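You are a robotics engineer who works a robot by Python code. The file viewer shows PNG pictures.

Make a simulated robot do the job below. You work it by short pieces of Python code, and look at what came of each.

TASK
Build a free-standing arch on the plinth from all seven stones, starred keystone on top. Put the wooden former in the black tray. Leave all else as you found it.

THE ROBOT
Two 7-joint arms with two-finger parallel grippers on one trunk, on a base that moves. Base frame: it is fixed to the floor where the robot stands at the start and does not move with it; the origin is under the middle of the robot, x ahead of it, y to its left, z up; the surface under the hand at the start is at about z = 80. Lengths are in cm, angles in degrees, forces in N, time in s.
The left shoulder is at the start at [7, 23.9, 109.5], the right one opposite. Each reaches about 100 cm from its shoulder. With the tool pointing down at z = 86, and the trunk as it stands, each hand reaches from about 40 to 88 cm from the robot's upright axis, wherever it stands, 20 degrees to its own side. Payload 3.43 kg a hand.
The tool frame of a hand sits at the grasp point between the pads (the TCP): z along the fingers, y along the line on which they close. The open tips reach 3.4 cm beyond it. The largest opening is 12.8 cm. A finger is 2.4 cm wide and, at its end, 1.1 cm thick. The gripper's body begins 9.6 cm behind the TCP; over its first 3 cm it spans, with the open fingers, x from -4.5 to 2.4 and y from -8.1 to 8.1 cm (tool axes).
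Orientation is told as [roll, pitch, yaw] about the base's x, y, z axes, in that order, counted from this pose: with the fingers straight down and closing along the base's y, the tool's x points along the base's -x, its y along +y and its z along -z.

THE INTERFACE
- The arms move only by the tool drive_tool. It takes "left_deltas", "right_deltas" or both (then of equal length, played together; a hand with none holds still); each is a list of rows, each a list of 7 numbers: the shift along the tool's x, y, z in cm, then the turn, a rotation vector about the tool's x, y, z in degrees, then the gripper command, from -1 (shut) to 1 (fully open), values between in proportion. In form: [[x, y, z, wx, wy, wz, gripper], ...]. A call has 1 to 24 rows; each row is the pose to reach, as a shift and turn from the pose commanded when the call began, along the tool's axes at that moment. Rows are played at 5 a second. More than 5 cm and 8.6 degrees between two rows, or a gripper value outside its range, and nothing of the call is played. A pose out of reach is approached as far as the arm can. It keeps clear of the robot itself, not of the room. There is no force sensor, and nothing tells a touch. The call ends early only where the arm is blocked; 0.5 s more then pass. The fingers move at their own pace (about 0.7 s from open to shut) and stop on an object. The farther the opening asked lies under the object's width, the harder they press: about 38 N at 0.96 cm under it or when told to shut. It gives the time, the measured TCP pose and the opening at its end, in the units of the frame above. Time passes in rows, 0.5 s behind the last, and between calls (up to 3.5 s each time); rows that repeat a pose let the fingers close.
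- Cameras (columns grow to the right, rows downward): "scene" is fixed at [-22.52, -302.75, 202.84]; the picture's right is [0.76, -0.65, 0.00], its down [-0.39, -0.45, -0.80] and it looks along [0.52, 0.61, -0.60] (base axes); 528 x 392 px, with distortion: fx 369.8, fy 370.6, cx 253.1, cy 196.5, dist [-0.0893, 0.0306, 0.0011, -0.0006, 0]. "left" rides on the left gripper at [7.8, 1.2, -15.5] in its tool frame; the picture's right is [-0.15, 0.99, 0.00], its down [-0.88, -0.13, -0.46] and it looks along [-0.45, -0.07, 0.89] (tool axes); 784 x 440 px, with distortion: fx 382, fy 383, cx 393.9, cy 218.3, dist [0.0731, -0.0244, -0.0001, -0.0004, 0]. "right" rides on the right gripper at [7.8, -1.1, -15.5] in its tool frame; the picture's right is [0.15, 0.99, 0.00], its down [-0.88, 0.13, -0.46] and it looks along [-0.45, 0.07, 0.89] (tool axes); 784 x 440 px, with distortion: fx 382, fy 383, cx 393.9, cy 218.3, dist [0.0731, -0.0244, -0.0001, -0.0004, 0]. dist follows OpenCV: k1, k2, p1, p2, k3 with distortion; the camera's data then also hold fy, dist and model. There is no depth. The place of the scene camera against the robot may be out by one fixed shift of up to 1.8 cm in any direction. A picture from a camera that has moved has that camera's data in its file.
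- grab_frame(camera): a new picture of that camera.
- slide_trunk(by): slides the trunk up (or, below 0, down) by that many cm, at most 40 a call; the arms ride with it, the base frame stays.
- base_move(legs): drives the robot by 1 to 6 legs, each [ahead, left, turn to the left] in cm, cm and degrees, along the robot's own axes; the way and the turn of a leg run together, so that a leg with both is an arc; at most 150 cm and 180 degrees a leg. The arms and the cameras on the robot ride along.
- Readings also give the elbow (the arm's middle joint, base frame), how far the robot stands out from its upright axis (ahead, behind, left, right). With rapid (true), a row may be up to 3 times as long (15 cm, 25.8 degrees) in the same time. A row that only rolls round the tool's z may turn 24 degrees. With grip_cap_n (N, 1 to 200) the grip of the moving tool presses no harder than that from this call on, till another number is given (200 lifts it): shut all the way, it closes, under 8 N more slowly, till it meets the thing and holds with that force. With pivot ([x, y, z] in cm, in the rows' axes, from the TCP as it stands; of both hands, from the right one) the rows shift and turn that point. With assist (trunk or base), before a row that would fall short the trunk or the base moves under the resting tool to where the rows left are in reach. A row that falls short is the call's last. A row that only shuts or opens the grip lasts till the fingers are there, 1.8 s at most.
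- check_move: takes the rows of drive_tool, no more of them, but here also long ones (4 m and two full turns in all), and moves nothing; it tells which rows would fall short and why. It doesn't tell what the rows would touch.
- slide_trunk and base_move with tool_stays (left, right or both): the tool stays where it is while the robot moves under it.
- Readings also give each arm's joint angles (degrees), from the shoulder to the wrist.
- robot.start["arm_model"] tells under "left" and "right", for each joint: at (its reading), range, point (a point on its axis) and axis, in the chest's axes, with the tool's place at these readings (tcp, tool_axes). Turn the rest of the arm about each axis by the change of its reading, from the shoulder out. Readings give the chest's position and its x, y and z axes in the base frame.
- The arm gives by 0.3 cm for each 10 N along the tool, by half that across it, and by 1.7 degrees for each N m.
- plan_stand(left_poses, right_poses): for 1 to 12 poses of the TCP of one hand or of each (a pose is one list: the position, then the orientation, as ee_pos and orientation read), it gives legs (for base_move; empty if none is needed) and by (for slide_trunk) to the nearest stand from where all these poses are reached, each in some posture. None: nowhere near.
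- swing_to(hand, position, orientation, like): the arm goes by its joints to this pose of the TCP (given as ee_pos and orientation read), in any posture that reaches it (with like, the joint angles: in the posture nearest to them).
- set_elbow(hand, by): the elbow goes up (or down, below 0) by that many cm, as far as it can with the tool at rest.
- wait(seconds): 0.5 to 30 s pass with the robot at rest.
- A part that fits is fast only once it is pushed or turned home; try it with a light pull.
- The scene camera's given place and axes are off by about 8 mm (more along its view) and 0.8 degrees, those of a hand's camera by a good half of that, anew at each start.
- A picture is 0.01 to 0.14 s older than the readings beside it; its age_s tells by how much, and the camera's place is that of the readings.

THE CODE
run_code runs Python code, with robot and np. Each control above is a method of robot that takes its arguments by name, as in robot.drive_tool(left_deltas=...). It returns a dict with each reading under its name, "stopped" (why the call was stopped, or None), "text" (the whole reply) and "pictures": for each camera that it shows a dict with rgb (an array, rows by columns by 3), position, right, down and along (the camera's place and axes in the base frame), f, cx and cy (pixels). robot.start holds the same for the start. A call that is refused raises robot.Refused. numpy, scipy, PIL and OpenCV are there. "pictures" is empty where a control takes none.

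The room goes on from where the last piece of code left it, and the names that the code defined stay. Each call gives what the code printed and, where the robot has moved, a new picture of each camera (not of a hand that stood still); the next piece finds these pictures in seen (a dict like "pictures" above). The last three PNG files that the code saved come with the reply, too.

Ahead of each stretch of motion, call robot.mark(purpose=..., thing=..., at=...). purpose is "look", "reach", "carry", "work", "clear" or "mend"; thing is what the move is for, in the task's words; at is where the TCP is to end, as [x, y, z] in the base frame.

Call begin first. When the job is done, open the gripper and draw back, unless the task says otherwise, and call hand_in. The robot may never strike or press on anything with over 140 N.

Request:
begin()

```text
The code runs in /workdir/runs/start0.
time: 0.0
left_ee_pos: [69.19, -5.32, 109.0]
left_orientation: [0.2, 0.1, 0.1]
left_opening: 12.8
left_joint angles: [108.1, -1.7, -83.2, 50.6, -79.6, 105.9, -125.2]
left_elbow: [47.47, 19.45, 123.02]
right_ee_pos: [39.14, -45.78, 105.77]
right_orientation: [0.1, 0.1, 0.1]
right_opening: 12.81
right_joint angles: [1.3, 113.5, 15.9, 122.4, -61.2, 90.9, -144.4]
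right_elbow: [9.87, -62.72, 127.35]
trunk travel left (down, up): [-57.5, 36.5]
robot x, y, heading: [-0.11, 0.36, 0.1]
stands out: [74.6, 29.9, 29.9, 71.8]
chest position: [0.47, -0.22, 109.38]
chest axes: [[1.0, 0.0, -0.0035], [0.0, 1.0, 0.0021], [0.0035, -0.0021, 1.0]]
at 0 s; pictures: scene, right, left
```

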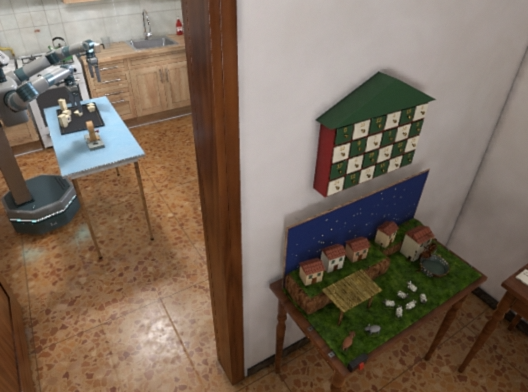

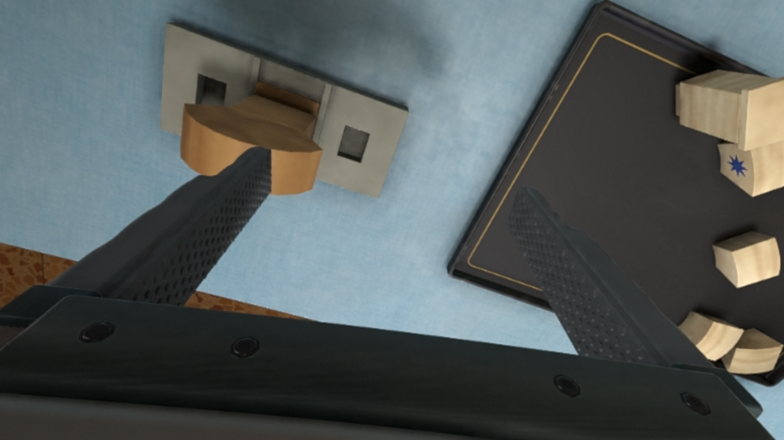

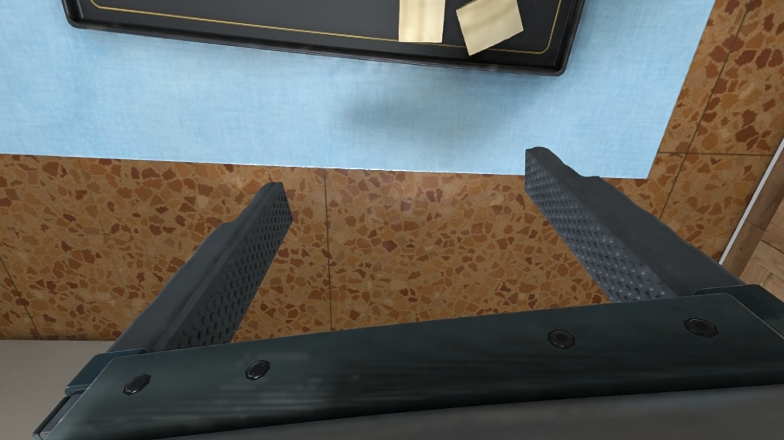

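```python
import cv2, json
from PIL import Image
st=robot.start
print(st.keys())
for k,v in st.items():
    if k not in('pictures','text'): print(k,v)
for c,p in st['pictures'].items():
    print(c,{k:(v if k!='rgb' else v.shape) for k,v in p.items()})
def save(im,name,box=None,s=1):
    if box: im=im[box[1]:box[3],box[0]:box[2]]
    im=cv2.resize(im,None,fx=s,fy=s,interpolation=cv2.INTER_CUBIC)
    Image.fromarray(im).save(name)
P=st['pictures']
save(P['scene']['rgb'],'s.png',(30,70,170,190),7)
save(P['right']['rgb'],'r.png',None,2)
save(P['left']['rgb'],'l.png',None,2)
```

```text
dict_keys(['stopped', 'text', 'time', 'left_ee_pos', 'left_orientation', 'left_opening', 'left_joint angles', 'left_elbow', 'right_ee_pos', 'right_orientation', 'right_opening', 'right_joint angles', 'right_elbow', 'trunk travel left (down, up)', 'robot x, y, heading', 'stands out', 'chest position', 'chest axes', 'pictures', 'arm_model'])
stopped None
time 0.0
left_ee_pos [69.19, -5.32, 109.0]
left_orientation [0.2, 0.1, 0.1]
left_opening 12.8
left_joint angles [108.1, -1.7, -83.2, 50.6, -79.6, 105.9, -125.2]
left_elbow [47.47, 19.45, 123.02]
right_ee_pos [39.14, -45.78, 105.77]
right_orientation [0.1, 0.1, 0.1]
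right_opening 12.81
right_joint angles [1.3, 113.5, 15.9, 122.4, -61.2, 90.9, -144.4]
right_elbow [9.87, -62.72, 127.35]
trunk travel left (down, up) [-57.5, 36.5]
robot x, y, heading [-0.11, 0.36, 0.1]
stands out [74.6, 29.9, 29.9, 71.8]
chest position [0.47, -0.22, 109.38]
chest axes [[1.0, 0.0, -0.0035], [0.0, 1.0, 0.0021], [0.0035, -0.0021, 1.0]]
arm_model {'left': {'at': [108.06, -1.68, -83.24, 50.59, -79.64, 105.89, -125.19], 'range': [[-66.0, 170.0], [-23.0, 147.0], [-147.0, 147.0], [2.0, 144.0], [-164.0, 164.0], [-115.0, 115.0], [-172.0, 172.0]], 'point': [[6.61, 16.56, 0.02], [6.61, 24.18, 0.01], [18.81, 23.81, 4.04], [47.07, 19.71, 13.77], [55.55, 13.24, 17.36], [68.2, -4.73, 23.77], [68.23, -4.75, 18.27]], 'axis': [[0.0, -1.0, 0.0021], [-0.3134, 0.002, 0.9496], [-0.9492, 0.0287, -0.3134], [0.308, -0.1196, -0.9438], [-0.5527, 0.785, -0.2798], [0.8172, 0.5764, 0.0031], [-0.0061, 0.0033, 1.0]], 'slides': [False, False, False, False, False, False, False], 'tcp': [68.34, -4.81, 0.17], 'tool_axes': [[-1.0, -0.0001, -0.0061], [-0.0001, 1.0, -0.0033], [0.0061, -0.0033, -1.0]]}, 'right': {'at': [1.33, 113.52, 15.86, 122.4, -61.22, 90.87, -144.36], 'range': [[-66.0, 170.0], [-23.0, 147.0], [-147.0, 147.0], [2.0, 144.0], [-164.0, 164.0], [-115.0, 115.0], [-172.0, 172.0]], 'point': [[6.61, -16.1, 0.09], [6.61, -23.71, 0.11], [6.47, -35.48, 5.26], [9.27, -62.6, 18.18], [19.66, -58.65, 19.97], [38.24, -45.29, 20.38], [38.27, -45.31, 14.88]], 'axis': [[0.0, -1.0, 0.0021], [-0.9996, 0.0, -0.0267], [-0.0107, -0.9161, 0.4008], [-0.2968, 0.3857, 0.8736], [0.8119, 0.5835, 0.0182], [-0.5835, 0.8121, -0.0056], [0.0058, -0.0028, -1.0]], 'slides': [False, False, False, False, False, False, False], 'tcp': [38.38, -45.36, -3.21], 'tool_axes': [[-1.0, -0.001, -0.0058], [-0.0009, 1.0, -0.0028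], [0.0058, -0.0028, -1.0]]}}
scene {'position': array([ -22.52, -302.75,  202.84]), 'right': array([ 0.7577, -0.6526,  0.    ]), 'down': array([-0.3907, -0.4536, -0.801 ]), 'along': array([ 0.5228,  0.6069, -0.5986]), 'f': 369.8, 'cx': 253.1, 'cy': 196.5, 'fy': 370.6, 'dist': array([-0.0893,  0.0306,  0.0011, -0.0006,  0.    ]), 'model': 'radial', 'age_s': 0.102, 'rgb': (392, 528, 3)}
right {'position': array([ 31.34, -46.97, 121.18]), 'right': array([-0.1464,  0.9892,  0.0025]), 'down': array([0.8811, 0.1293, 0.4549]), 'along': array([ 0.4497,  0.0687, -0.8905]), 'f': 382.0, 'cx': 393.9, 'cy': 218.3, 'fy': 383.0, 'dist': array([ 0.0731, -0.0244, -0.0001, -0.0004,  0.    ]), 'model': 'radial', 'age_s': 0.024, 'rgb': (440, 784, 3)}
left {'position': array([ 61.28,  -4.1 , 124.63]), 'right': array([1.454e-01, 9.893e-01, 5.000e-04]), 'down': array([ 0.881 , -0.1297,  0.4549]), 'along': array([ 0.4501, -0.0656, -0.8905]), 'f': 382.0, 'cx': 393.9, 'cy': 218.3, 'fy': 383.0, 'dist': array([ 0.0731, -0.0244, -0.0001, -0.0004,  0.    ]), 'model': 'radial', 'age_s': 0.037, 'rgb': (440, 784, 3)}
at 0 s; pictures: s.png, r.png, l.png
```

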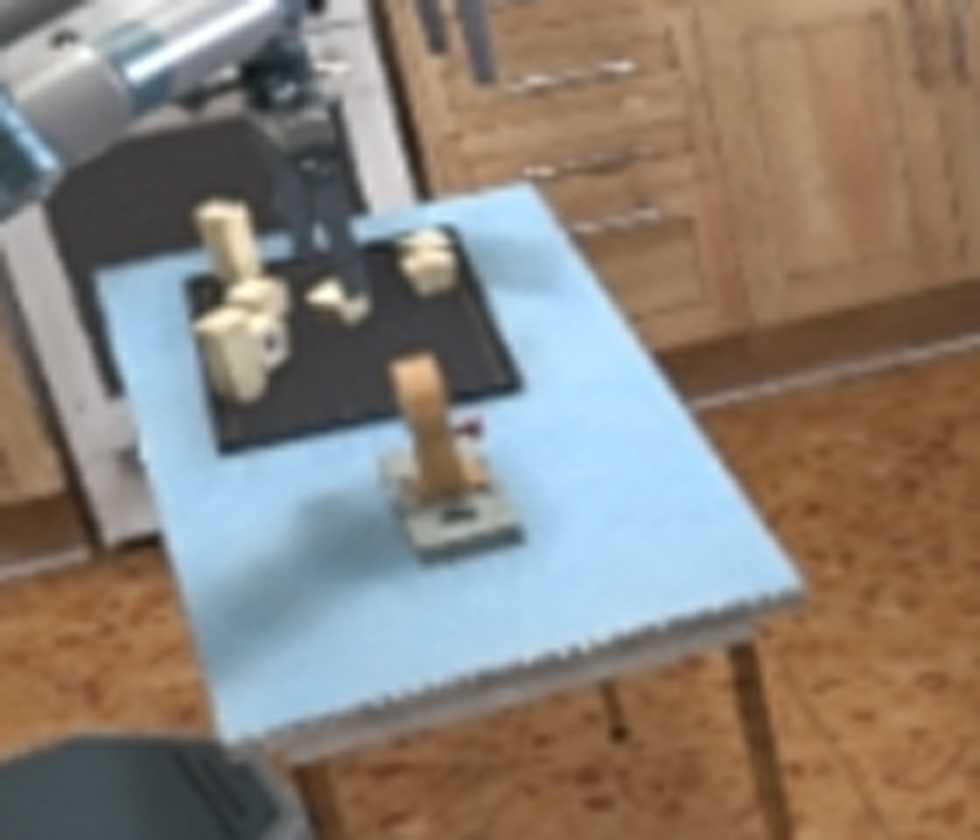

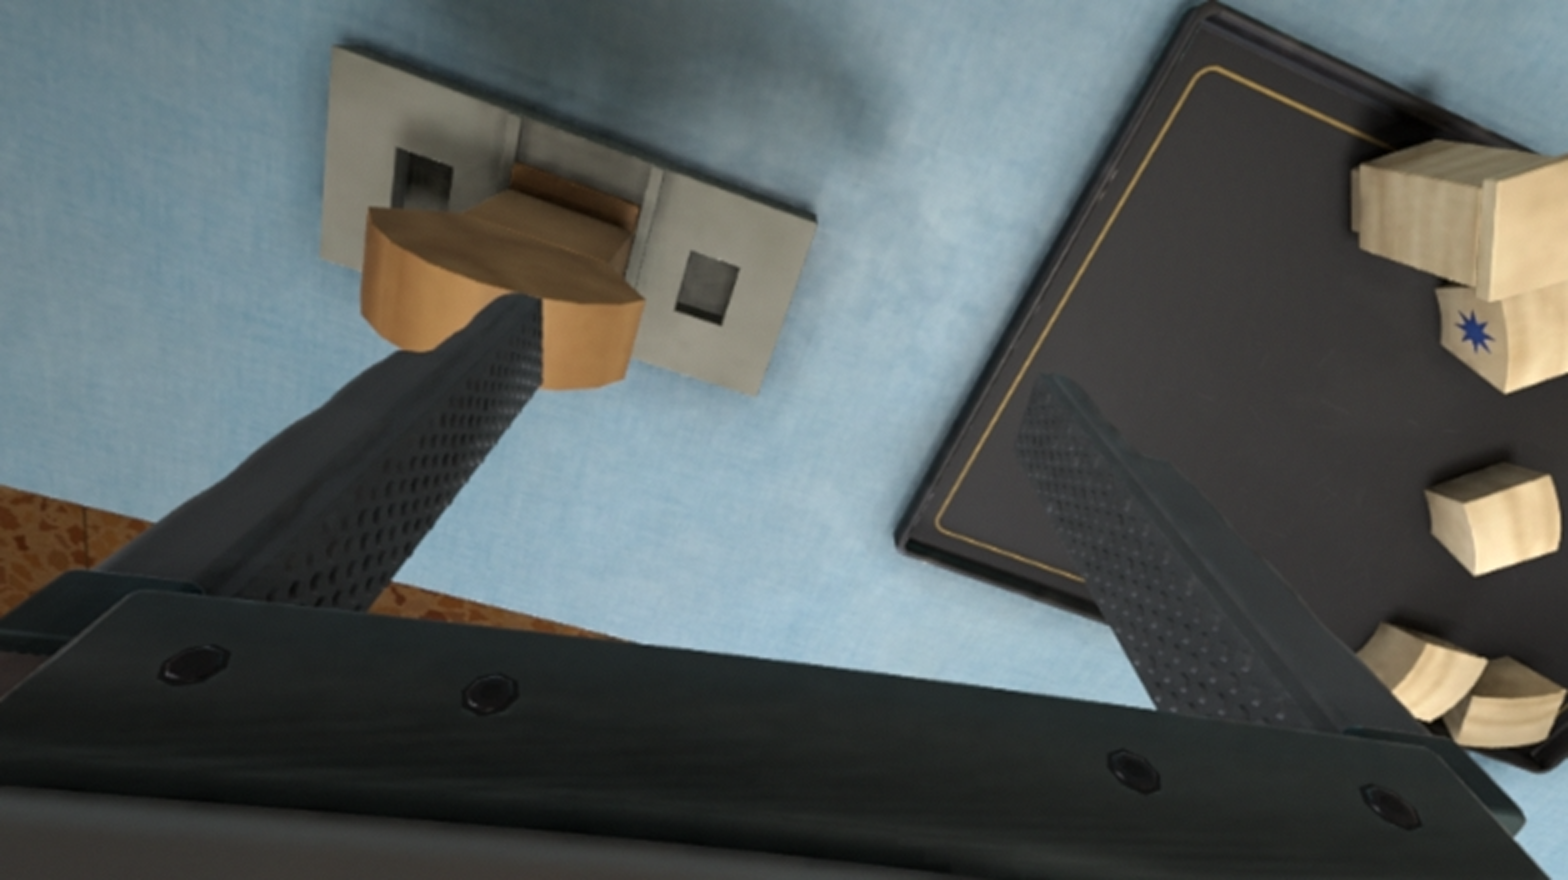

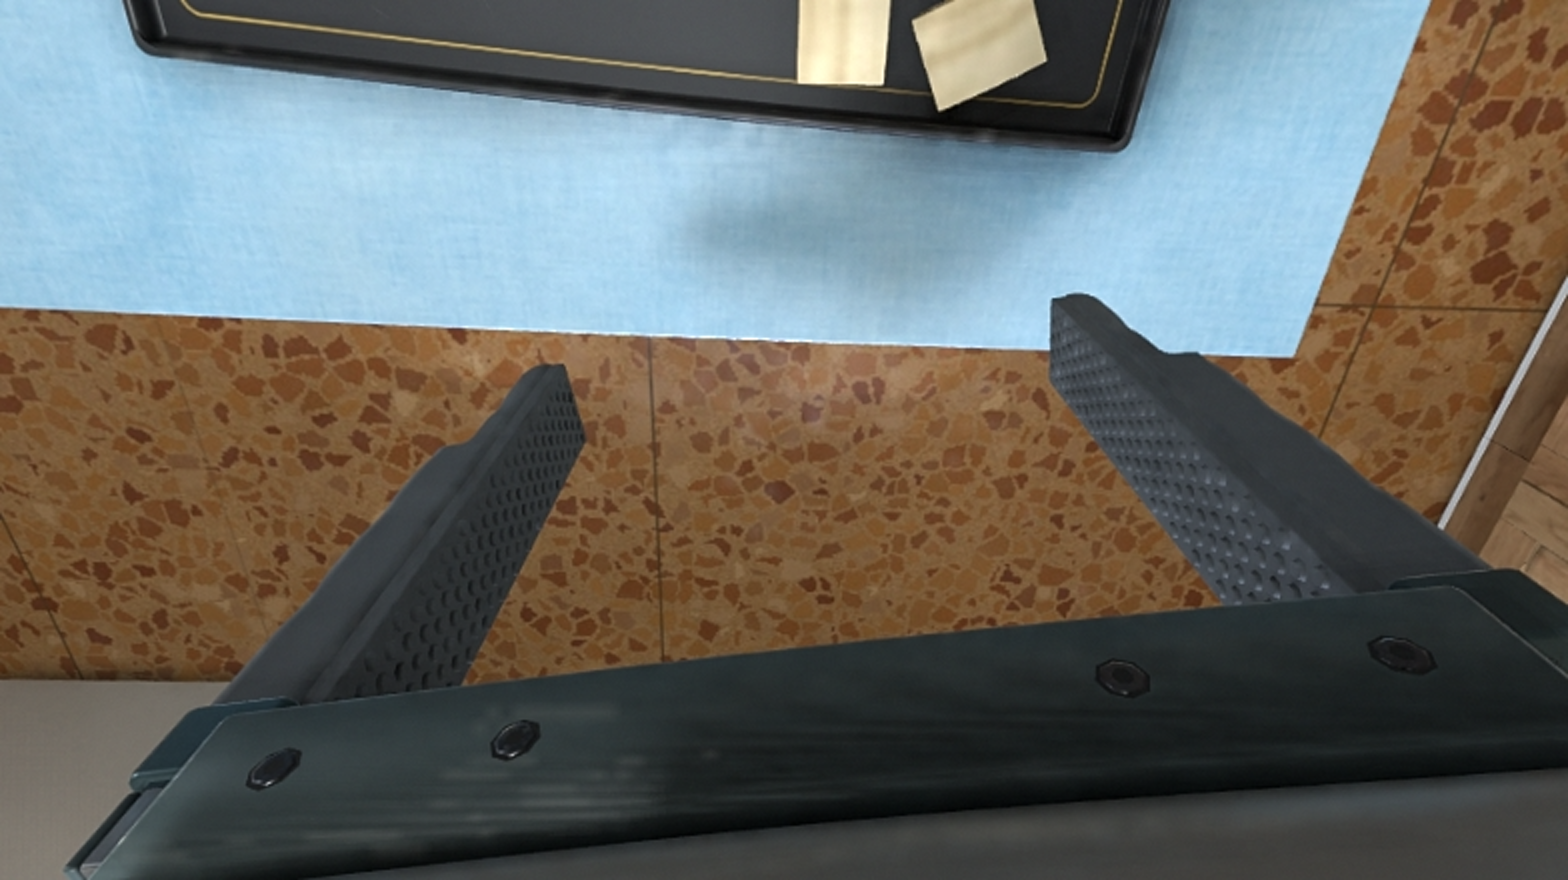

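```python
from scipy.spatial.transform import Rotation as Rot
def K(p): return np.array([[p['f'],0,p['cx']],[0,p['fy'],p['cy']],[0,0,1]])
def Rc(p): return np.array([p['right'],p['down'],p['along']])
def ray(p,u,v):
    n=cv2.undistortPointsIter(np.array([[[u,v]]],float),K(p),np.array(p['dist']),None,None,(3,50,1e-9))[0,0]
    d=Rc(p).T@np.array([n[0],n[1],1]); return d/np.linalg.norm(d)
def onz(p,u,v,z):
    d=ray(p,u,v); o=np.array(p['position']); return o+d*(z-o[2])/d[2]
def proj(p,X):
    X=np.atleast_2d(np.array(X,float)); c=(X-p['position'])@Rc(p).T
    return cv2.projectPoints(c,np.zeros(3),np.zeros(3),K(p),np.array(p['dist']))[0][:,0]
def tri(*obs):
    A=np.zeros((3,3));b=np.zeros(3)
    for p,u,v in obs:
        d=ray(p,u,v);M=np.eye(3)-np.outer(d,d);A+=M;b+=M@p['position']
    X=np.linalg.solve(A,b)
    return X,[np.round(proj(p,X)[0]-[u,v],1) for p,u,v in obs]
np.set_printoptions(precision=2,suppress=True,linewidth=160)
r=P['right'];l=P['left'];s=P['scene']
for n,(u,v) in dict(p1=(334,46),p2=(817,219),p3=(757,394),p4=(321,259),sockR1=(690,251),sockR2=(739,265),sockR3=(722,325),sockR4=(675,312),sockL1=(397,147),sockL2=(453,166),ch1=(521,117),ch2=(652,165)).items():
    print(n,onz(r,u/2,v/2,82))
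for n,(u,v) in dict(t1=(1205,3),t2=(897,545),t3=(1540,772),e1=(0,487),e2=(630,640),s1=(1480,330),s2=(1490,520),s3=(1420,670),s4=(1500,705),pier=(1370,210)).items():
    print(n,onz(r,u/2,v/2,81))
for n,(u,v) in dict(t1=(140,52),t2=(1125,150),tc=(1295,357),e=(0,308),s1=(840,80),s2=(980,50)).items():
    print(n,onz(l,u/2,v/2,81))
for n,(u,v) in dict(c1=(97,272),c2=(528,185),c3=(803,590),c4=(228,745),tr1=(187,278),tr2=(455,225),tr3=(522,388),tr4=(220,452),pl=(420,562),pl2=(523,542)).items():
    print(n,onz(s,30+u/7,70+v/7,80))
save(r['rgb'],'a.png',(140,0,440,220),5)
save(r['rgb'],'b.png',(600,30,784,400),4)
```

```text
p1 [ 34.83 -66.73  82.  ]
p2 [ 38.85 -44.29  82.  ]
p3 [ 48.73 -46.04  82.  ]
p4 [ 44.64 -68.61  82.  ]
sockR1 [ 41.37 -50.43  82.  ]
sockR2 [ 41.7  -47.88  82.  ]
sockR3 [ 45.02 -48.41  82.  ]
sockR4 [ 44.68 -50.94  82.  ]
sockL1 [ 38.65 -64.44  82.  ]
sockL2 [ 39.09 -61.94  82.  ]
ch1 [ 36.4  -58.72  82.  ]
ch2 [ 37.55 -52.58  82.  ]
t1 [ 27.46 -28.59  81.  ]
t2 [ 58.25 -35.88  81.  ]
t3 [70.47 13.53 81.  ]
e1 [ 61.51 -88.59  81.  ]
e2 [ 68.43 -52.17  81.  ]
s1 [40.   -8.34 81.  ]
s2 [51.06 -1.32 81.  ]
s3 [62.81  0.63 81.  ]
s4 [64.9   7.33 81.  ]
pier [ 34.9  -16.99  81.  ]
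t1 [ 57.73 -35.75  81.  ]
t2 [69.13 12.82 81.  ]
tc [82.48 23.28 81.  ]
e [ 68.81 -50.13  81.  ]
s1 [63.49 -1.69 81.  ]
s2 [63.24  5.39 81.  ]
c1 [31.21 32.26 80.  ]
c2 [82.19 21.77 80.  ]
c3 [ 60.86 -96.12  80.  ]
c4 [  9.74 -86.36  80.  ]
tr1 [39.1  22.34 80.  ]
tr2 [69.99 15.32 80.  ]
tr3 [ 57.94 -35.47  80.  ]
tr4 [ 27.4  -27.97  80.  ]
pl [ 34.95 -65.95  80.  ]
pl2 [ 44.26 -69.    80.  ]
at 0 s; pictures: a.png, b.png
```

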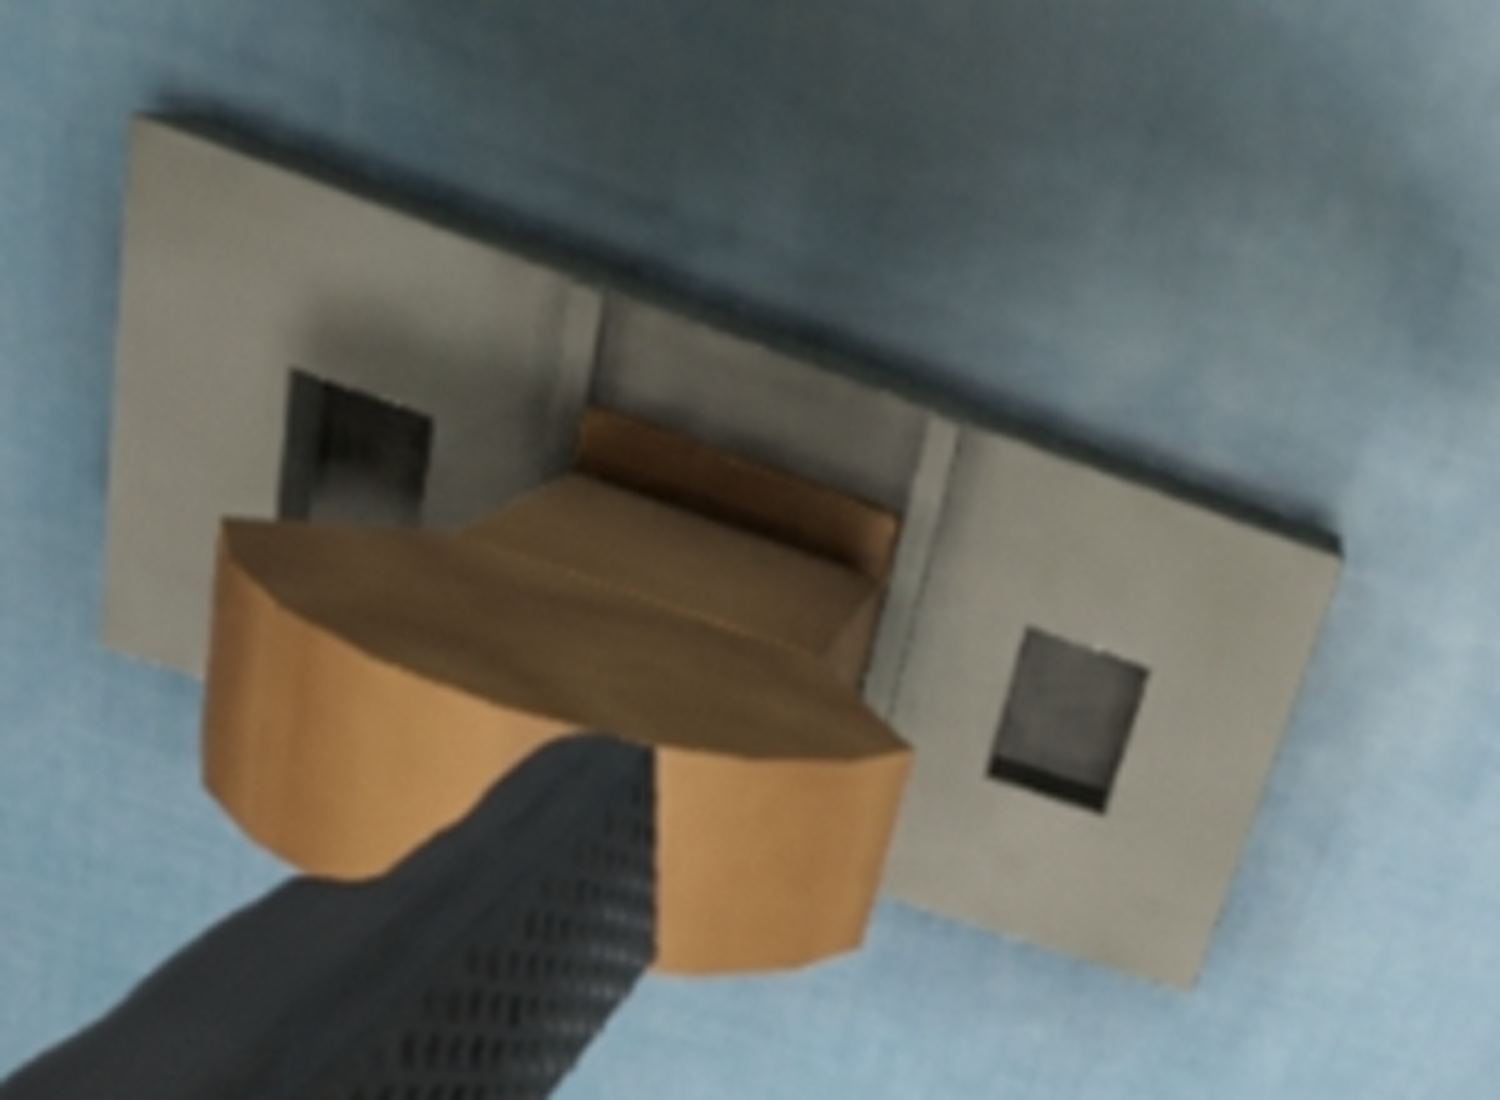

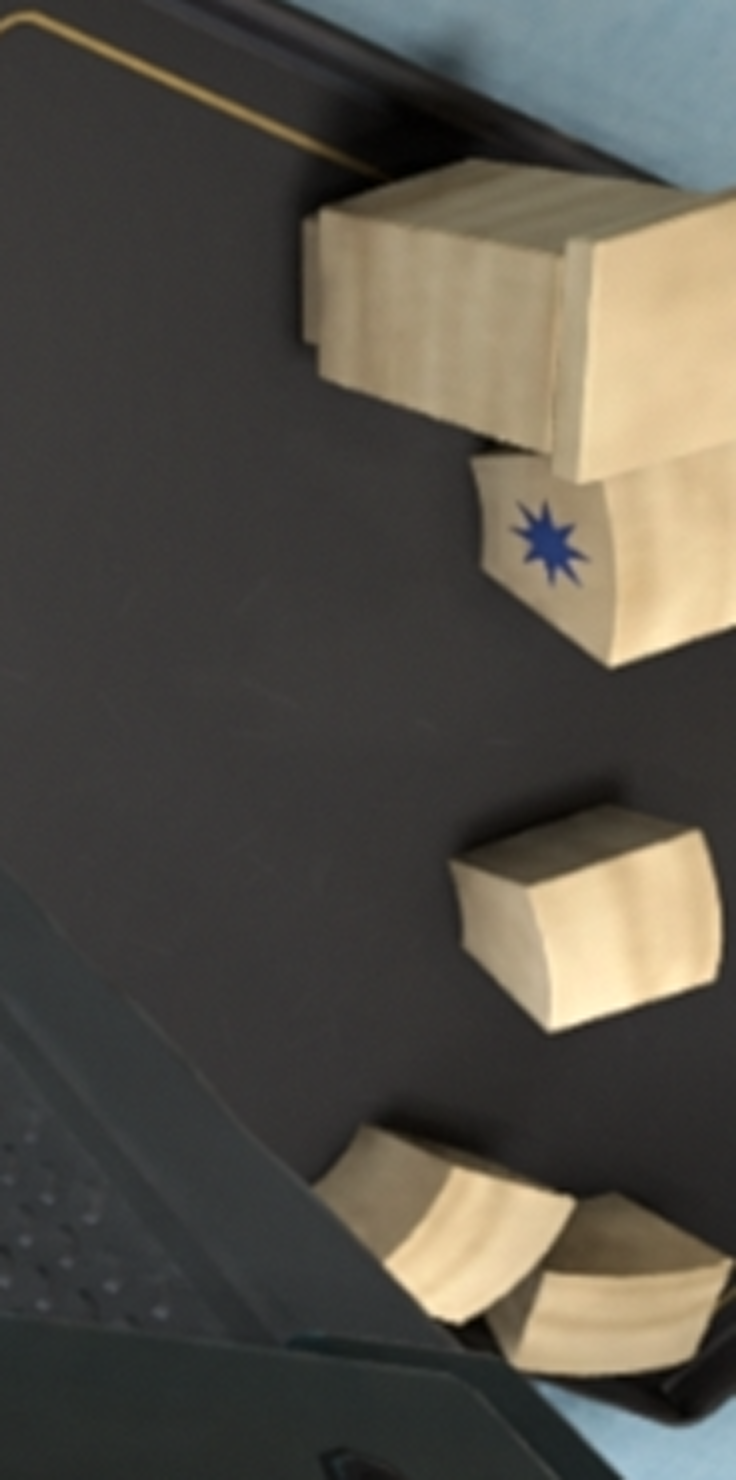

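```python
R0=np.diag([-1.,1,-1])
def o2R(o): return Rot.from_euler('xyz',o,degrees=True).as_matrix()@R0
def R2o(R): return Rot.from_matrix(R@R0).as_euler('xyz',degrees=True)
def Rz(a): return Rot.from_euler('z',a,degrees=True).as_matrix()
def Ry(a): return Rot.from_euler('y',a,degrees=True).as_matrix()
def Rx(a): return Rot.from_euler('x',a,degrees=True).as_matrix()
def TR(yaw,tilt=0):
    # tilt>0: wrist leans to the camera side (tool +x)
    return Rz(yaw)@Ry(-tilt)@R0
last=st
cmd={h:[np.array(st[h+'_ee_pos'],float),o2R([0,0,0]),1.0] for h in('left','right')}
AM=st['arm_model']
def fk(h,q,rd=None,full=False):
    rd=rd or last; m=AM[h]; R=np.eye(3); t=np.zeros(3); pts=[]
    for i in range(7):
        a=np.array(m['axis'][i]);a=a/np.linalg.norm(a);p=np.array(m['point'][i])
        pts.append(R@p+t)
        Ri=Rot.from_rotvec(a*np.radians(q[i]-m['at'][i])).as_matrix()
        t=t+R@(p-Ri@p); R=R@Ri
    C=np.array(rd['chest axes']).T; c=np.array(rd['chest position'])
    pos=C@(R@np.array(m['tcp'])+t)+c; Rt=C@R@np.array(m['tool_axes']).T
    if full: return pos,Rt,[C@p+c for p in pts]
    return pos,Rt
from scipy.optimize import least_squares
def ik(h,pos,R,q0):
    rg=np.array(AM[h]['range']);q0=np.clip(np.array(q0,float),rg[:,0]+1,rg[:,1]-1)
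    def f(q):
        p,Rt=fk(h,q); return np.r_[p-pos,Rot.from_matrix(Rt@R.T).as_rotvec()*30,(q-q0)*0.002]
    so=least_squares(f,q0,bounds=(rg[:,0],rg[:,1])); return so.x,np.linalg.norm(so.fun[:6])
from scipy.spatial.transform import Slerp
def path(h,wps,step=4.0,astep=7.5,start=None,ease=True):
    """wps: list of (pos,R,grip[,step]); gives list of absolute (pos,R,g)"""
    p0,Ra,g0=start or cmd[h]; out=[]
    for w in wps:
        p1=np.array(w[0],float);Rb=w[1];g1=w[2];s_=w[3] if len(w)>3 else step
        ang=np.degrees(np.linalg.norm(Rot.from_matrix(Ra.T@Rb).as_rotvec()))
        n=max(1,int(np.ceil(max(np.linalg.norm(p1-p0)/s_,ang/astep)-1e-6)))
        sl=Slerp([0,1],Rot.from_matrix([Ra,Rb]))
        for i in range(1,n+1):
            t=i/n; out.append((p0+(p1-p0)*t,sl(t).as_matrix(),g0+(g1-g0)*t))
        p0,Ra,g0=p1,Rb,g1
    return out
def rows(h,ab,start=None):
    p0,Ra,_=start or cmd[h]
    return [[*map(float,Ra.T@(p-p0)),*map(float,np.degrees(Rot.from_matrix(Ra.T@R).as_rotvec())),float(np.clip(g,-1,1))] for p,R,g in ab]
def G(w): return w/12.8*2-1
def show(rd,hs=('right',)):
    for h in hs:
        p=np.array(rd[h+'_ee_pos']);R=o2R(rd[h+'_orientation'])
        print(h,'pos',p,'ori',rd[h+'_orientation'],'open',rd[h+'_opening'],'| err',p-cmd[h][0],np.degrees(Rot.from_matrix(R@cmd[h][1].T).as_rotvec()),'q',rd[h+'_joint angles'],'elb',rd[h+'_elbow'])
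    print('t',rd['time'],'stopped',rd['stopped'],'chest',rd['chest position'],rd['robot x, y, heading'])
def play(ab,h='right',**kw):
    global last
    for i in range(0,len(ab),24):
        part=ab[i:i+24]
        last=robot.drive_tool(**{h+'_deltas':rows(h,part)},**kw)
        cmd[h]=list(part[-1])
        if last['stopped']: print(last['text']);break
    show(last,(h,)); return last
def chk(ab,h='right'):
    n=len(ab); idx=np.unique(np.linspace(0,n-1,min(n,24)).round().astype(int))
    print(robot.check_move(**{h+'_deltas':rows(h,[ab[i] for i in idx])})['text'])
for n,(u,v,z) in dict(a=(322,208,81.3),b=(320,376,81.3),c=(470,158,81.3),k1=(472,458,80.4),k2=(483,568,80.4),v1=(450,860,80.4),v2=(463,945,80.4),v3=(608,803,80.4)).items():
    print(n,onz(r,600+u/4,30+v/4,z))
for z in (88,89,90,91,92): print(z,onz(r,600+590/4,30+240/4,z),onz(r,600+580/4,30+482/4,z))
chk(path('left',[((50,22,110),TR(0),1),((42,42,110),TR(0),1)]),'left')
chk(path('right',[((38,-10,110),TR(0),1)]))
```

```text
a [ 32.91 -18.7   81.3 ]
b [ 36.69 -16.78  81.3 ]
c [ 31.43 -15.88  81.3 ]
k1 [ 38.33 -11.21  80.4 ]
k2 [41.15 -9.32 80.4 ]
v1 [49.94 -5.45 80.4 ]
v2 [52.73 -3.53 80.4 ]
v3 [47.46 -2.06 80.4 ]
88 [ 32.55 -17.97  88.  ] [ 37.22 -15.38  88.  ]
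89 [ 32.51 -18.84  89.  ] [ 37.04 -16.33  89.  ]
90 [ 32.47 -19.72  90.  ] [ 36.86 -17.28  90.  ]
91 [ 32.44 -20.59  91.  ] [ 36.69 -18.24  91.  ]
92 [ 32.4  -21.47  92.  ] [ 36.51 -19.19  92.  ]
every row is in reach
right hand would fall short: row 10 (row 10: joint 2 at its end (1 is at the shoulder); short by 1.1 cm and 0.0 degrees; another posture of the arm reaches the last pose; with assist the robot looks for a place from which the rows are in reach)
at 0 s; pictures: scene
```

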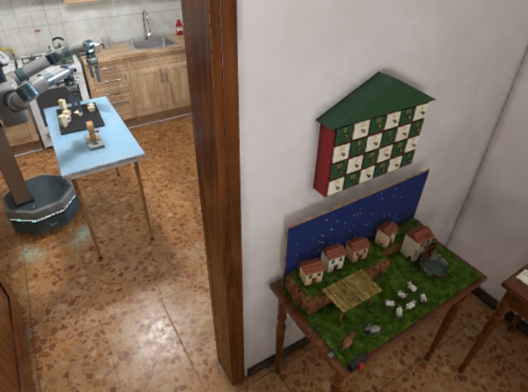

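```python
shots=[]
def keep(rd,tag):
    for c in('left','right'):
        if c in rd['pictures']:
            shots.append(dict(tag=tag,cam=c,p=rd['pictures'][c],pos=np.array(rd[c+'_ee_pos']),R=o2R(rd[c+'_orientation']),open=rd[c+'_opening'],q=rd[c+'_joint angles']))
keep(st,'start')
robot.mark(purpose='clear',thing='left hand out of the way of the stones',at=[43,12,108])
rd=play(path('left',[((43,12,108),TR(0),1)]),'left')
print(rd['pictures'].keys())
def snap(c='right',tag=''):
    g=robot.grab_frame(camera=c)
    p=g['pictures'][c]; rr=g if c+'_ee_pos' in g else last
    shots.append(dict(tag=tag,cam=c,p=p,pos=np.array(rr[c+'_ee_pos']),R=o2R(rr[c+'_orientation']),open=rr[c+'_opening'],q=rr[c+'_joint angles']))
    print('shot',len(shots)-1,tag); return p
l1=snap('left','tray')
save(l1['rgb'],'l.png',None,2)
```

```text
left pos [ 42.82  12.36 108.  ] ori [0.2, 0.1, 0.1] open 12.8 | err [-0.18  0.36  0.  ] [0.2 0.1 0.1] q [117.4, 34.9, -83.8, 122.1, -59.3, 95.9, -89.9] elb [39.42, 45.71, 126.79]
t 3.0 stopped None chest [0.29, -0.15, 109.31] [-0.11, 0.36, 0.1]
dict_keys([])
shot 2 tray
at 3 s; pictures: scene, left, l.png
```

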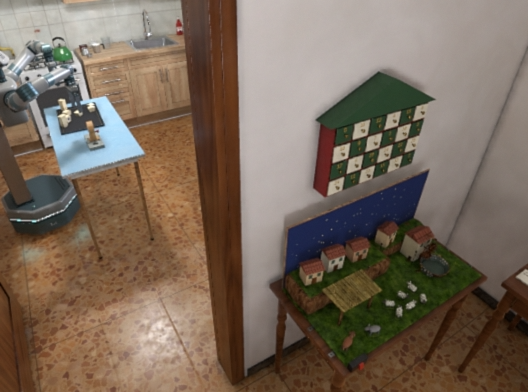

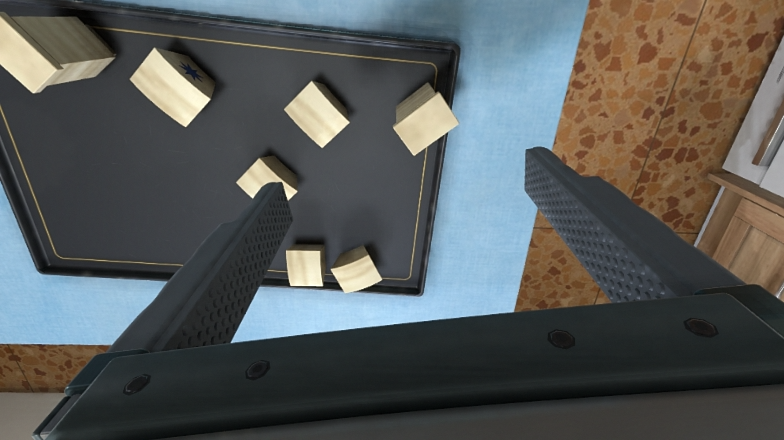

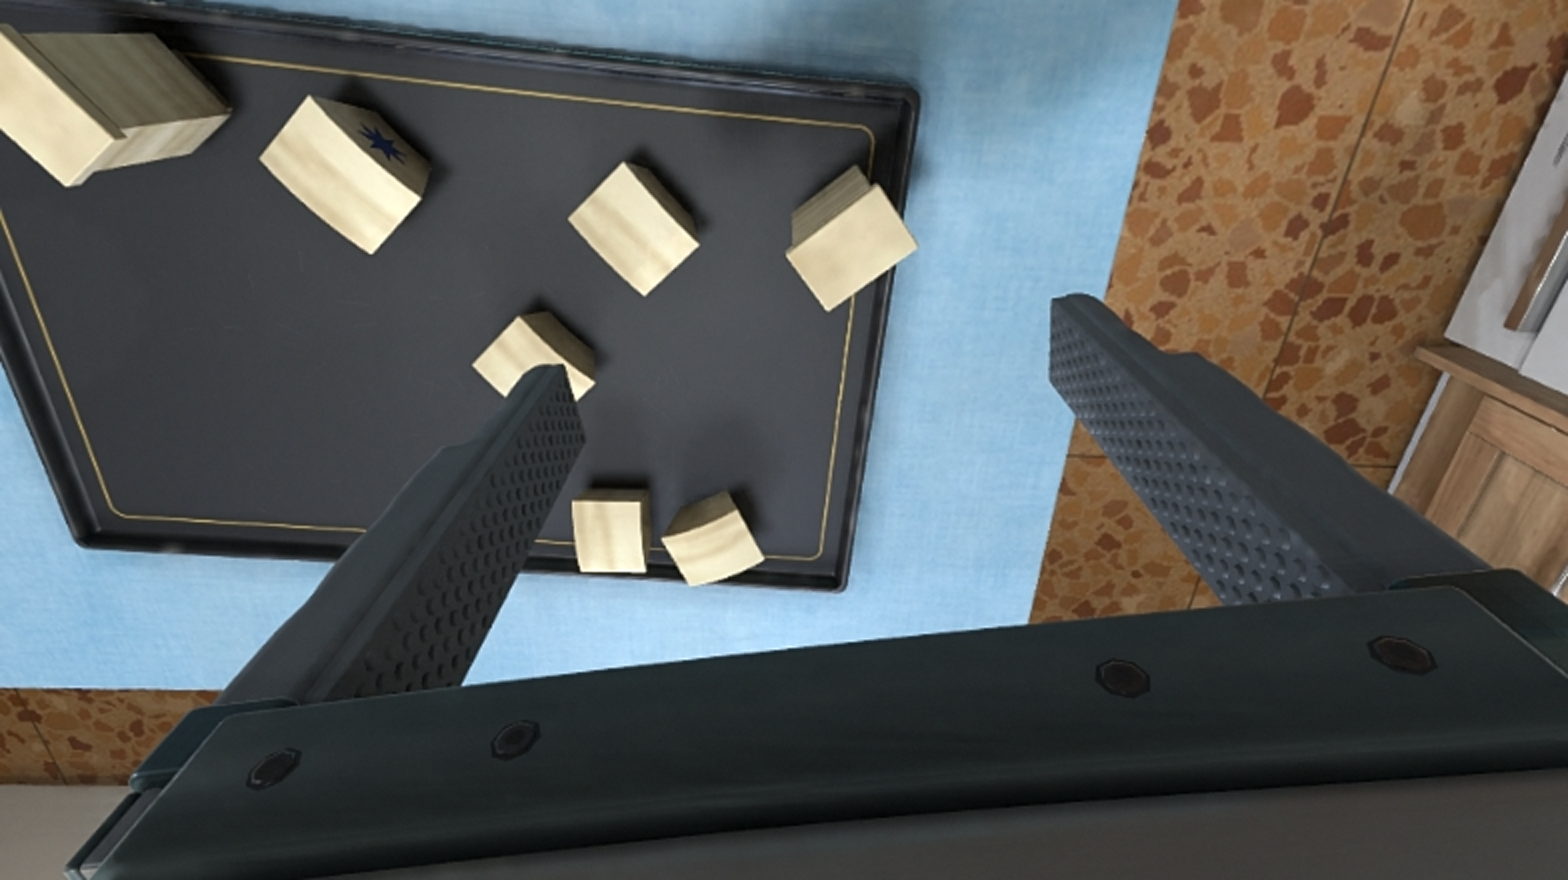

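```python
save(l1['rgb'],'a.png',(0,0,240,140),6)
save(l1['rgb'],'b.png',(270,60,480,170),7)
save(l1['rgb'],'c.png',(220,140,400,305),7)
```

```text
at 3 s; pictures: a.png, b.png, c.png
```

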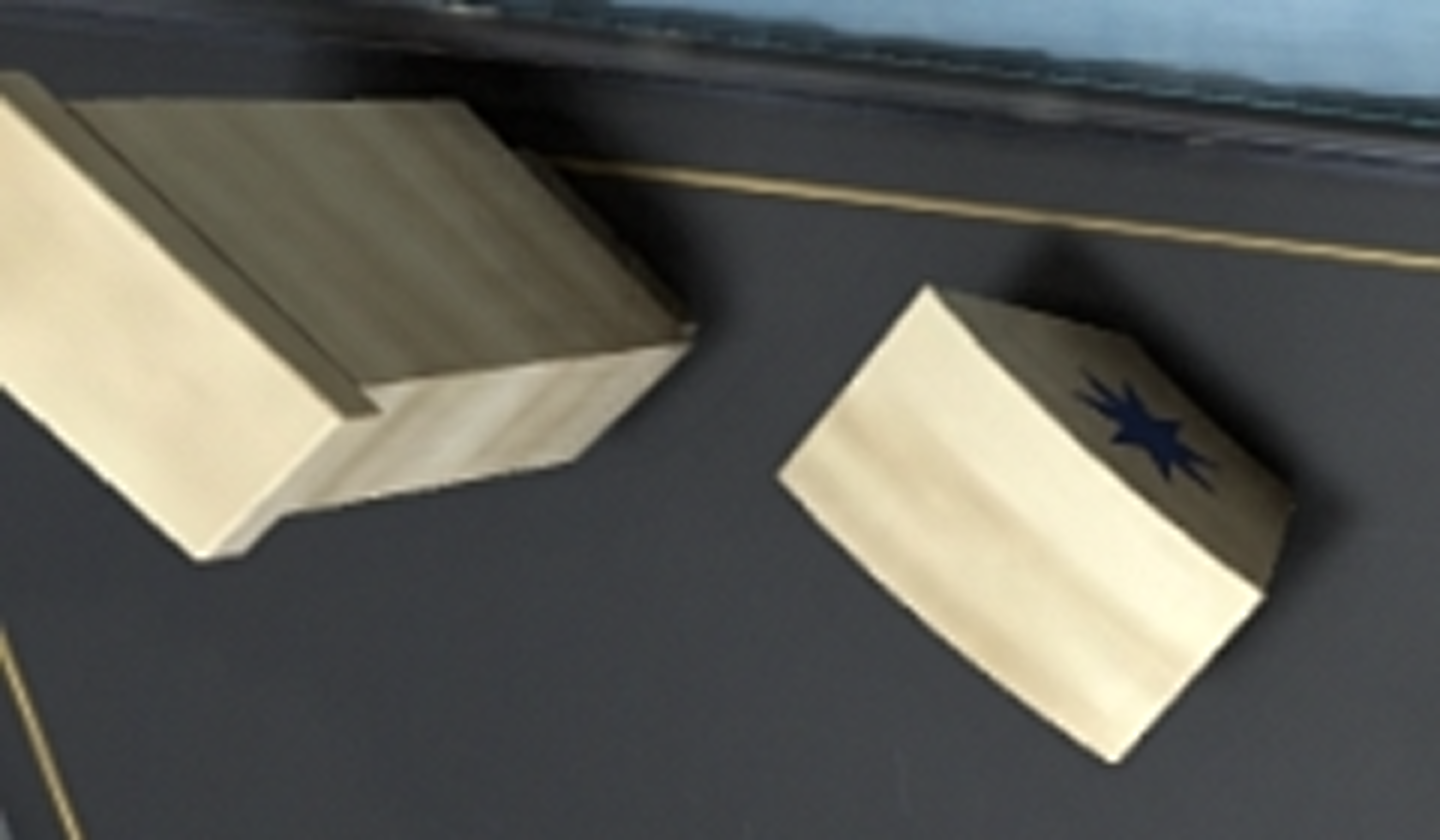

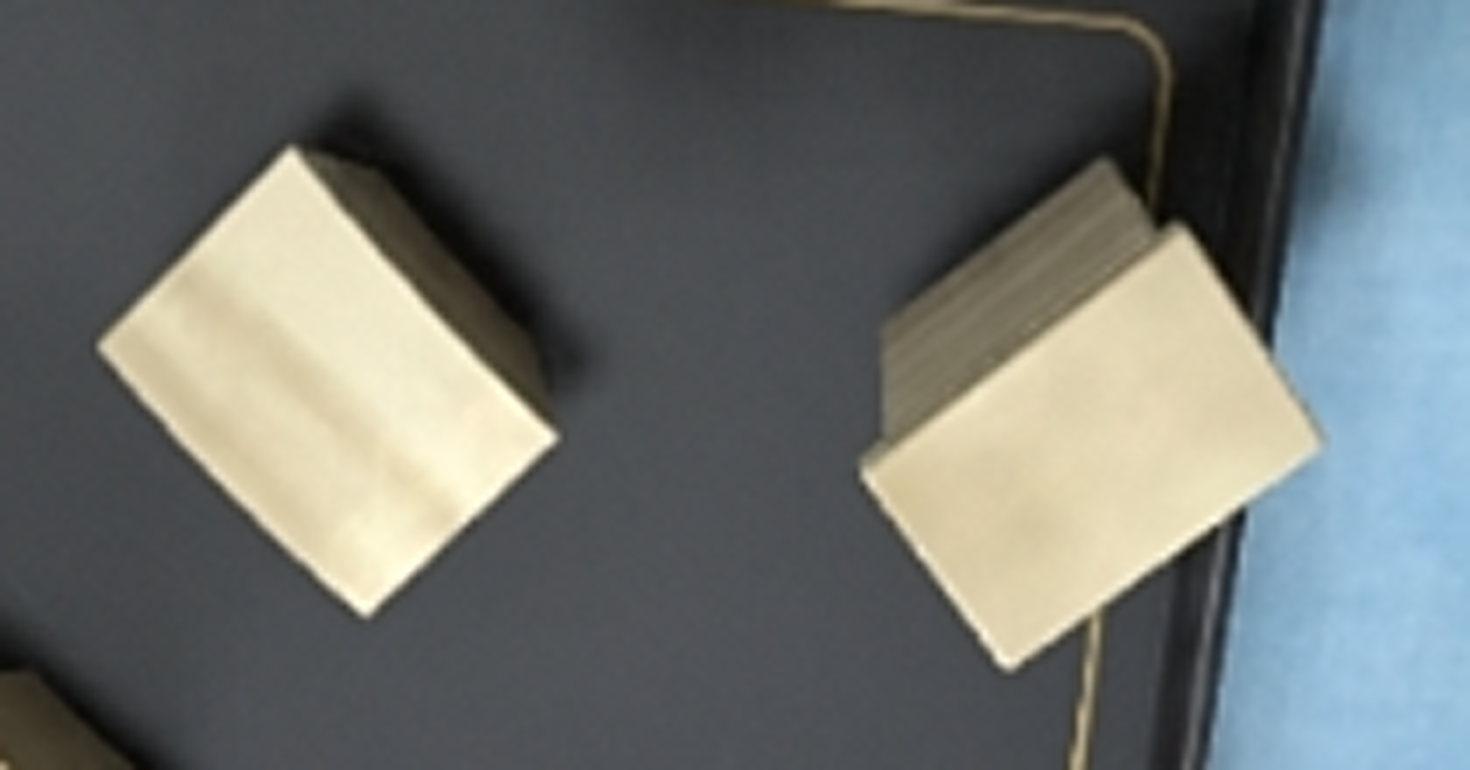

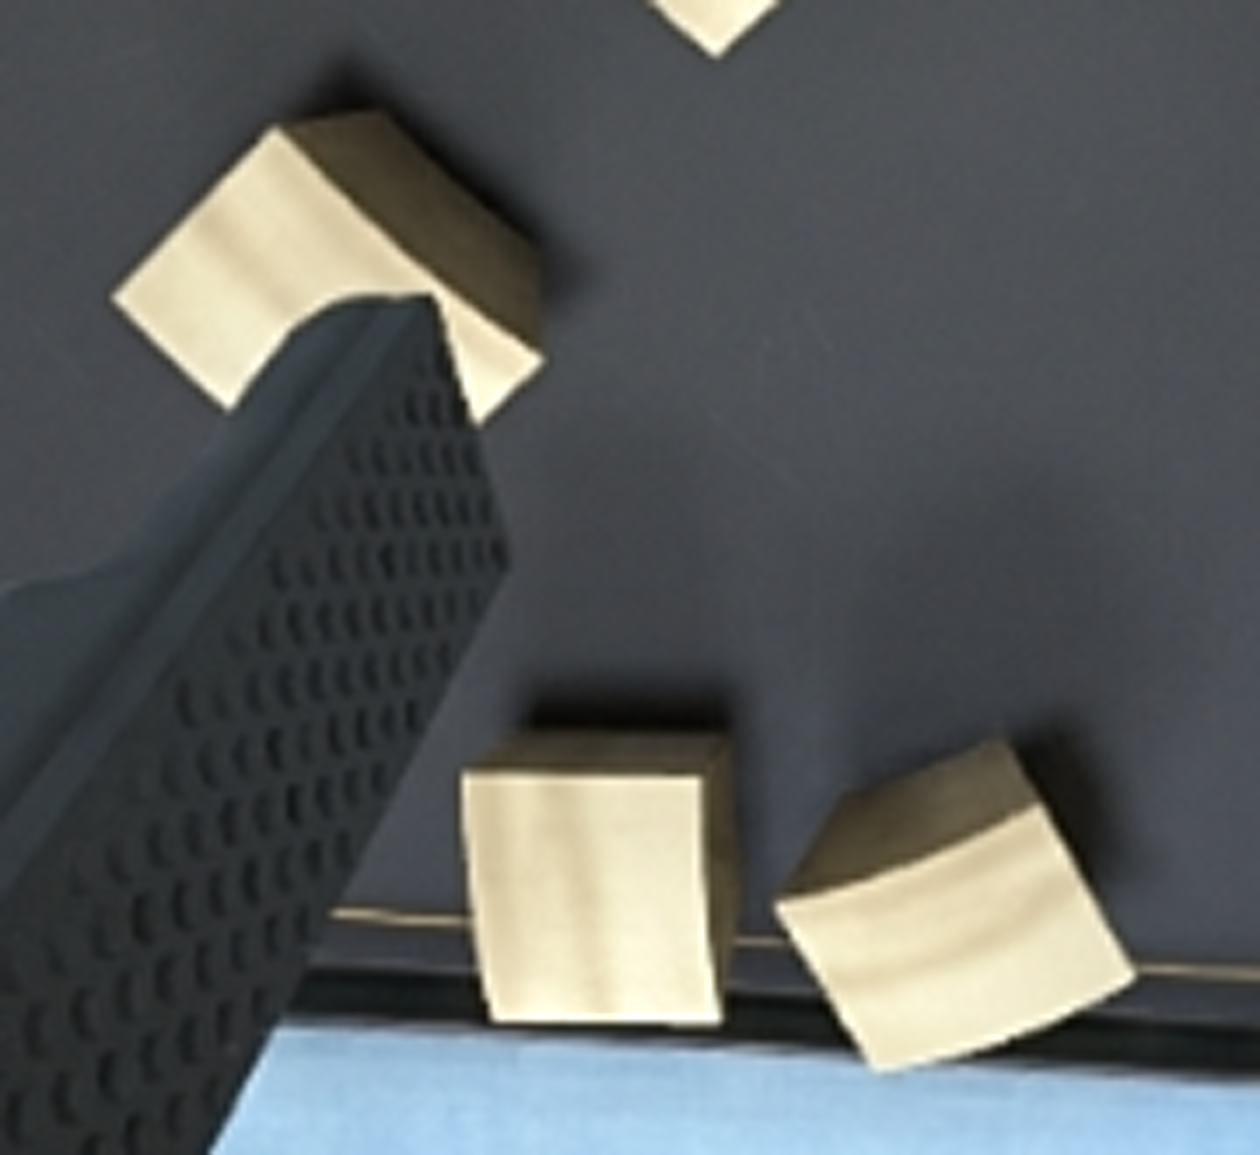

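```python
rb=lambda u,v:(r,600+(u+.5)/4-.5,30+(v+.5)/4-.5)
la=lambda u,v:(l1,(u+.5)/6-.5,(v+.5)/6-.5)
lb=lambda u,v:(l1,270+(u+.5)/7-.5,60+(v+.5)/7-.5)
lc=lambda u,v:(l1,220+(u+.5)/7-.5,140+(v+.5)/7-.5)
ls=lambda u,v:(l,(u+.5)/2-.5,(v+.5)/2-.5)
T=dict(key=[rb(611,667),la(1114,764)],v1a=[rb(527,884),lc(112,297)],v1b=[rb(699,828),lc(277,127)],v1c=[rb(716,978),lc(544,359)],v1bot=[rb(608,803),lc(385,110)],
 v3a=[rb(452,1163),lc(463,772)],v3b=[rb(575,1197),lc(701,775)],v3c=[ls(797,84),lc(491,1020)],v3d=[ls(884,84),lc(720,1023)],
 v4a=[rb(546,1272),lc(775,907),ls(911,19)],v4b=[rb(731,1262),lc(1040,804)],v4c=[lc(878,1073),ls(940,111)],v4d=[lc(1137,974),ls(1048,61)],v4bot=[rb(615,1192),lc(1003,738)],
 cap=[rb(580,482),la(203,560)],capb=[rb(555,478),la(243,553)],b1=[rb(320,376),la(575,460)],b2=[rb(470,158),la(460,99)])
for k,o in T.items(): print(k,*tri(*o))
def quad(pts,z):
    X=np.array([onz(*p,z) for p in pts]); e=np.roll(X,-1,0)-X
    print(' c',X.mean(0),'len',np.linalg.norm(e,axis=1),'ang',np.degrees(np.arctan2(e[:,1],e[:,0])))
print('key');quad([la(930,285),la(1264,596),la(1114,764),la(778,477)],84.8)
print('v2');quad([lb(292,145),lb(559,437),lb(366,618),lb(96,346)],84)
print('v1');quad([rb(527,884),rb(550,1032),rb(716,978),rb(699,828)],84)
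print('v3');quad([lc(463,772),lc(701,775),lc(720,1023),lc(491,1020)],84)
print('v4');quad([lc(775,907),lc(1040,804),lc(1137,974),lc(878,1073)],84)
print('p2');quad([lb(860,473),lb(1181,228),lb(1325,441),lb(1008,672)],90.3)
```

```text
key [41.83 -8.72 84.46] [array([ 1.6, -3.2]), array([0.7, 3.4])]
v1a [48.53 -6.32 83.47] [array([ 1., -3.]), array([0.3, 3.1])]
v1b [46.18 -2.88 83.51] [array([ 1.3, -3.1]), array([0.4, 3.3])]
v1c [50.52  0.17 83.64] [array([ 1.1, -3.5]), array([0.3, 3.6])]
v1bot [46.99 -2.28 80.46] [array([ 1.3, -3.1]), array([0.4, 3.3])]
v3a [58.07 -3.35 83.43] [array([ 0.5, -3.8]), array([0.1, 3.8])]
v3b [58.69  0.77 83.52] [array([ 0.5, -3.7]), array([0.1, 3.7])]
v3c [63.11 -4.1  83.11] [array([-1.8, -1.1]), array([1.5, 0.6])]
v3d [63.73  0.08 83.25] [array([-1.8, -1.1]), array([1.5, 0.7])]
v4a [61.49  1.52 83.65] [array([ 2. , -4.1]), array([0.3, 3.5]), array([-1.5,  2.1])]
v4b [60.18  6.55 83.65] [array([ 0.5, -4.4]), array([0.1, 4.5])]
v4c [65.33  2.72 83.2 ] [array([1.4, 0.7]), array([-1.8, -1. ])]
v4d [63.95  7.88 83.09] [array([1.8, 1. ]), array([-2.4, -1.3])]
v4bot [60.43  5.62 80.6 ] [array([ 0.5, -3.5]), array([0.1, 3.6])]
cap [ 36.66 -16.83  89.47] [array([ 1.8, -3.2]), array([1.4, 3.3])]
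capb [ 36.71 -16.79  88.85] [array([ 2.1, -3.7]), array([1.5, 3.8])]
b1 [ 36.31 -17.02  81.55] [array([ 1.6, -3.2]), array([1.2, 3.3])]
b2 [ 31.11 -16.07  81.51] [array([ 2. , -3.3]), array([1.6, 3.5])]
key
 c [37.85 -8.38 84.8 ] len [5.87 4.07 5.88 4.14] ang [  33.03  -56.57 -146.29  123.24]
v2
 c [42.23  4.48 84.  ] len [5.27 4.09 5.27 4.11] ang [  32.85  -56.81 -146.87  123.13]
v1
 c [49.77 -3.46 84.  ] len [5.6  4.2  5.48 4.13] ang [  35.37  125.47 -143.87  -56.19]
v3
 c [60.13 -1.41 84.  ] len [4.06 5.25 4.1  5.23] ang [ 80.6   -9.45 -99.68 170.08]
v4
 c [61.94  4.75 84.  ] len [5.21 3.95 5.25 3.99] ang [ 105.82   16.19  -73.74 -164.4 ]
p2
 c [43.2  15.01 90.3 ] len [4.77 3.14 4.81 3.17] ang [ 118.61   29.11  -61.06 -151.56]
at 3 s; pictures: none, as the robot has not moved
```

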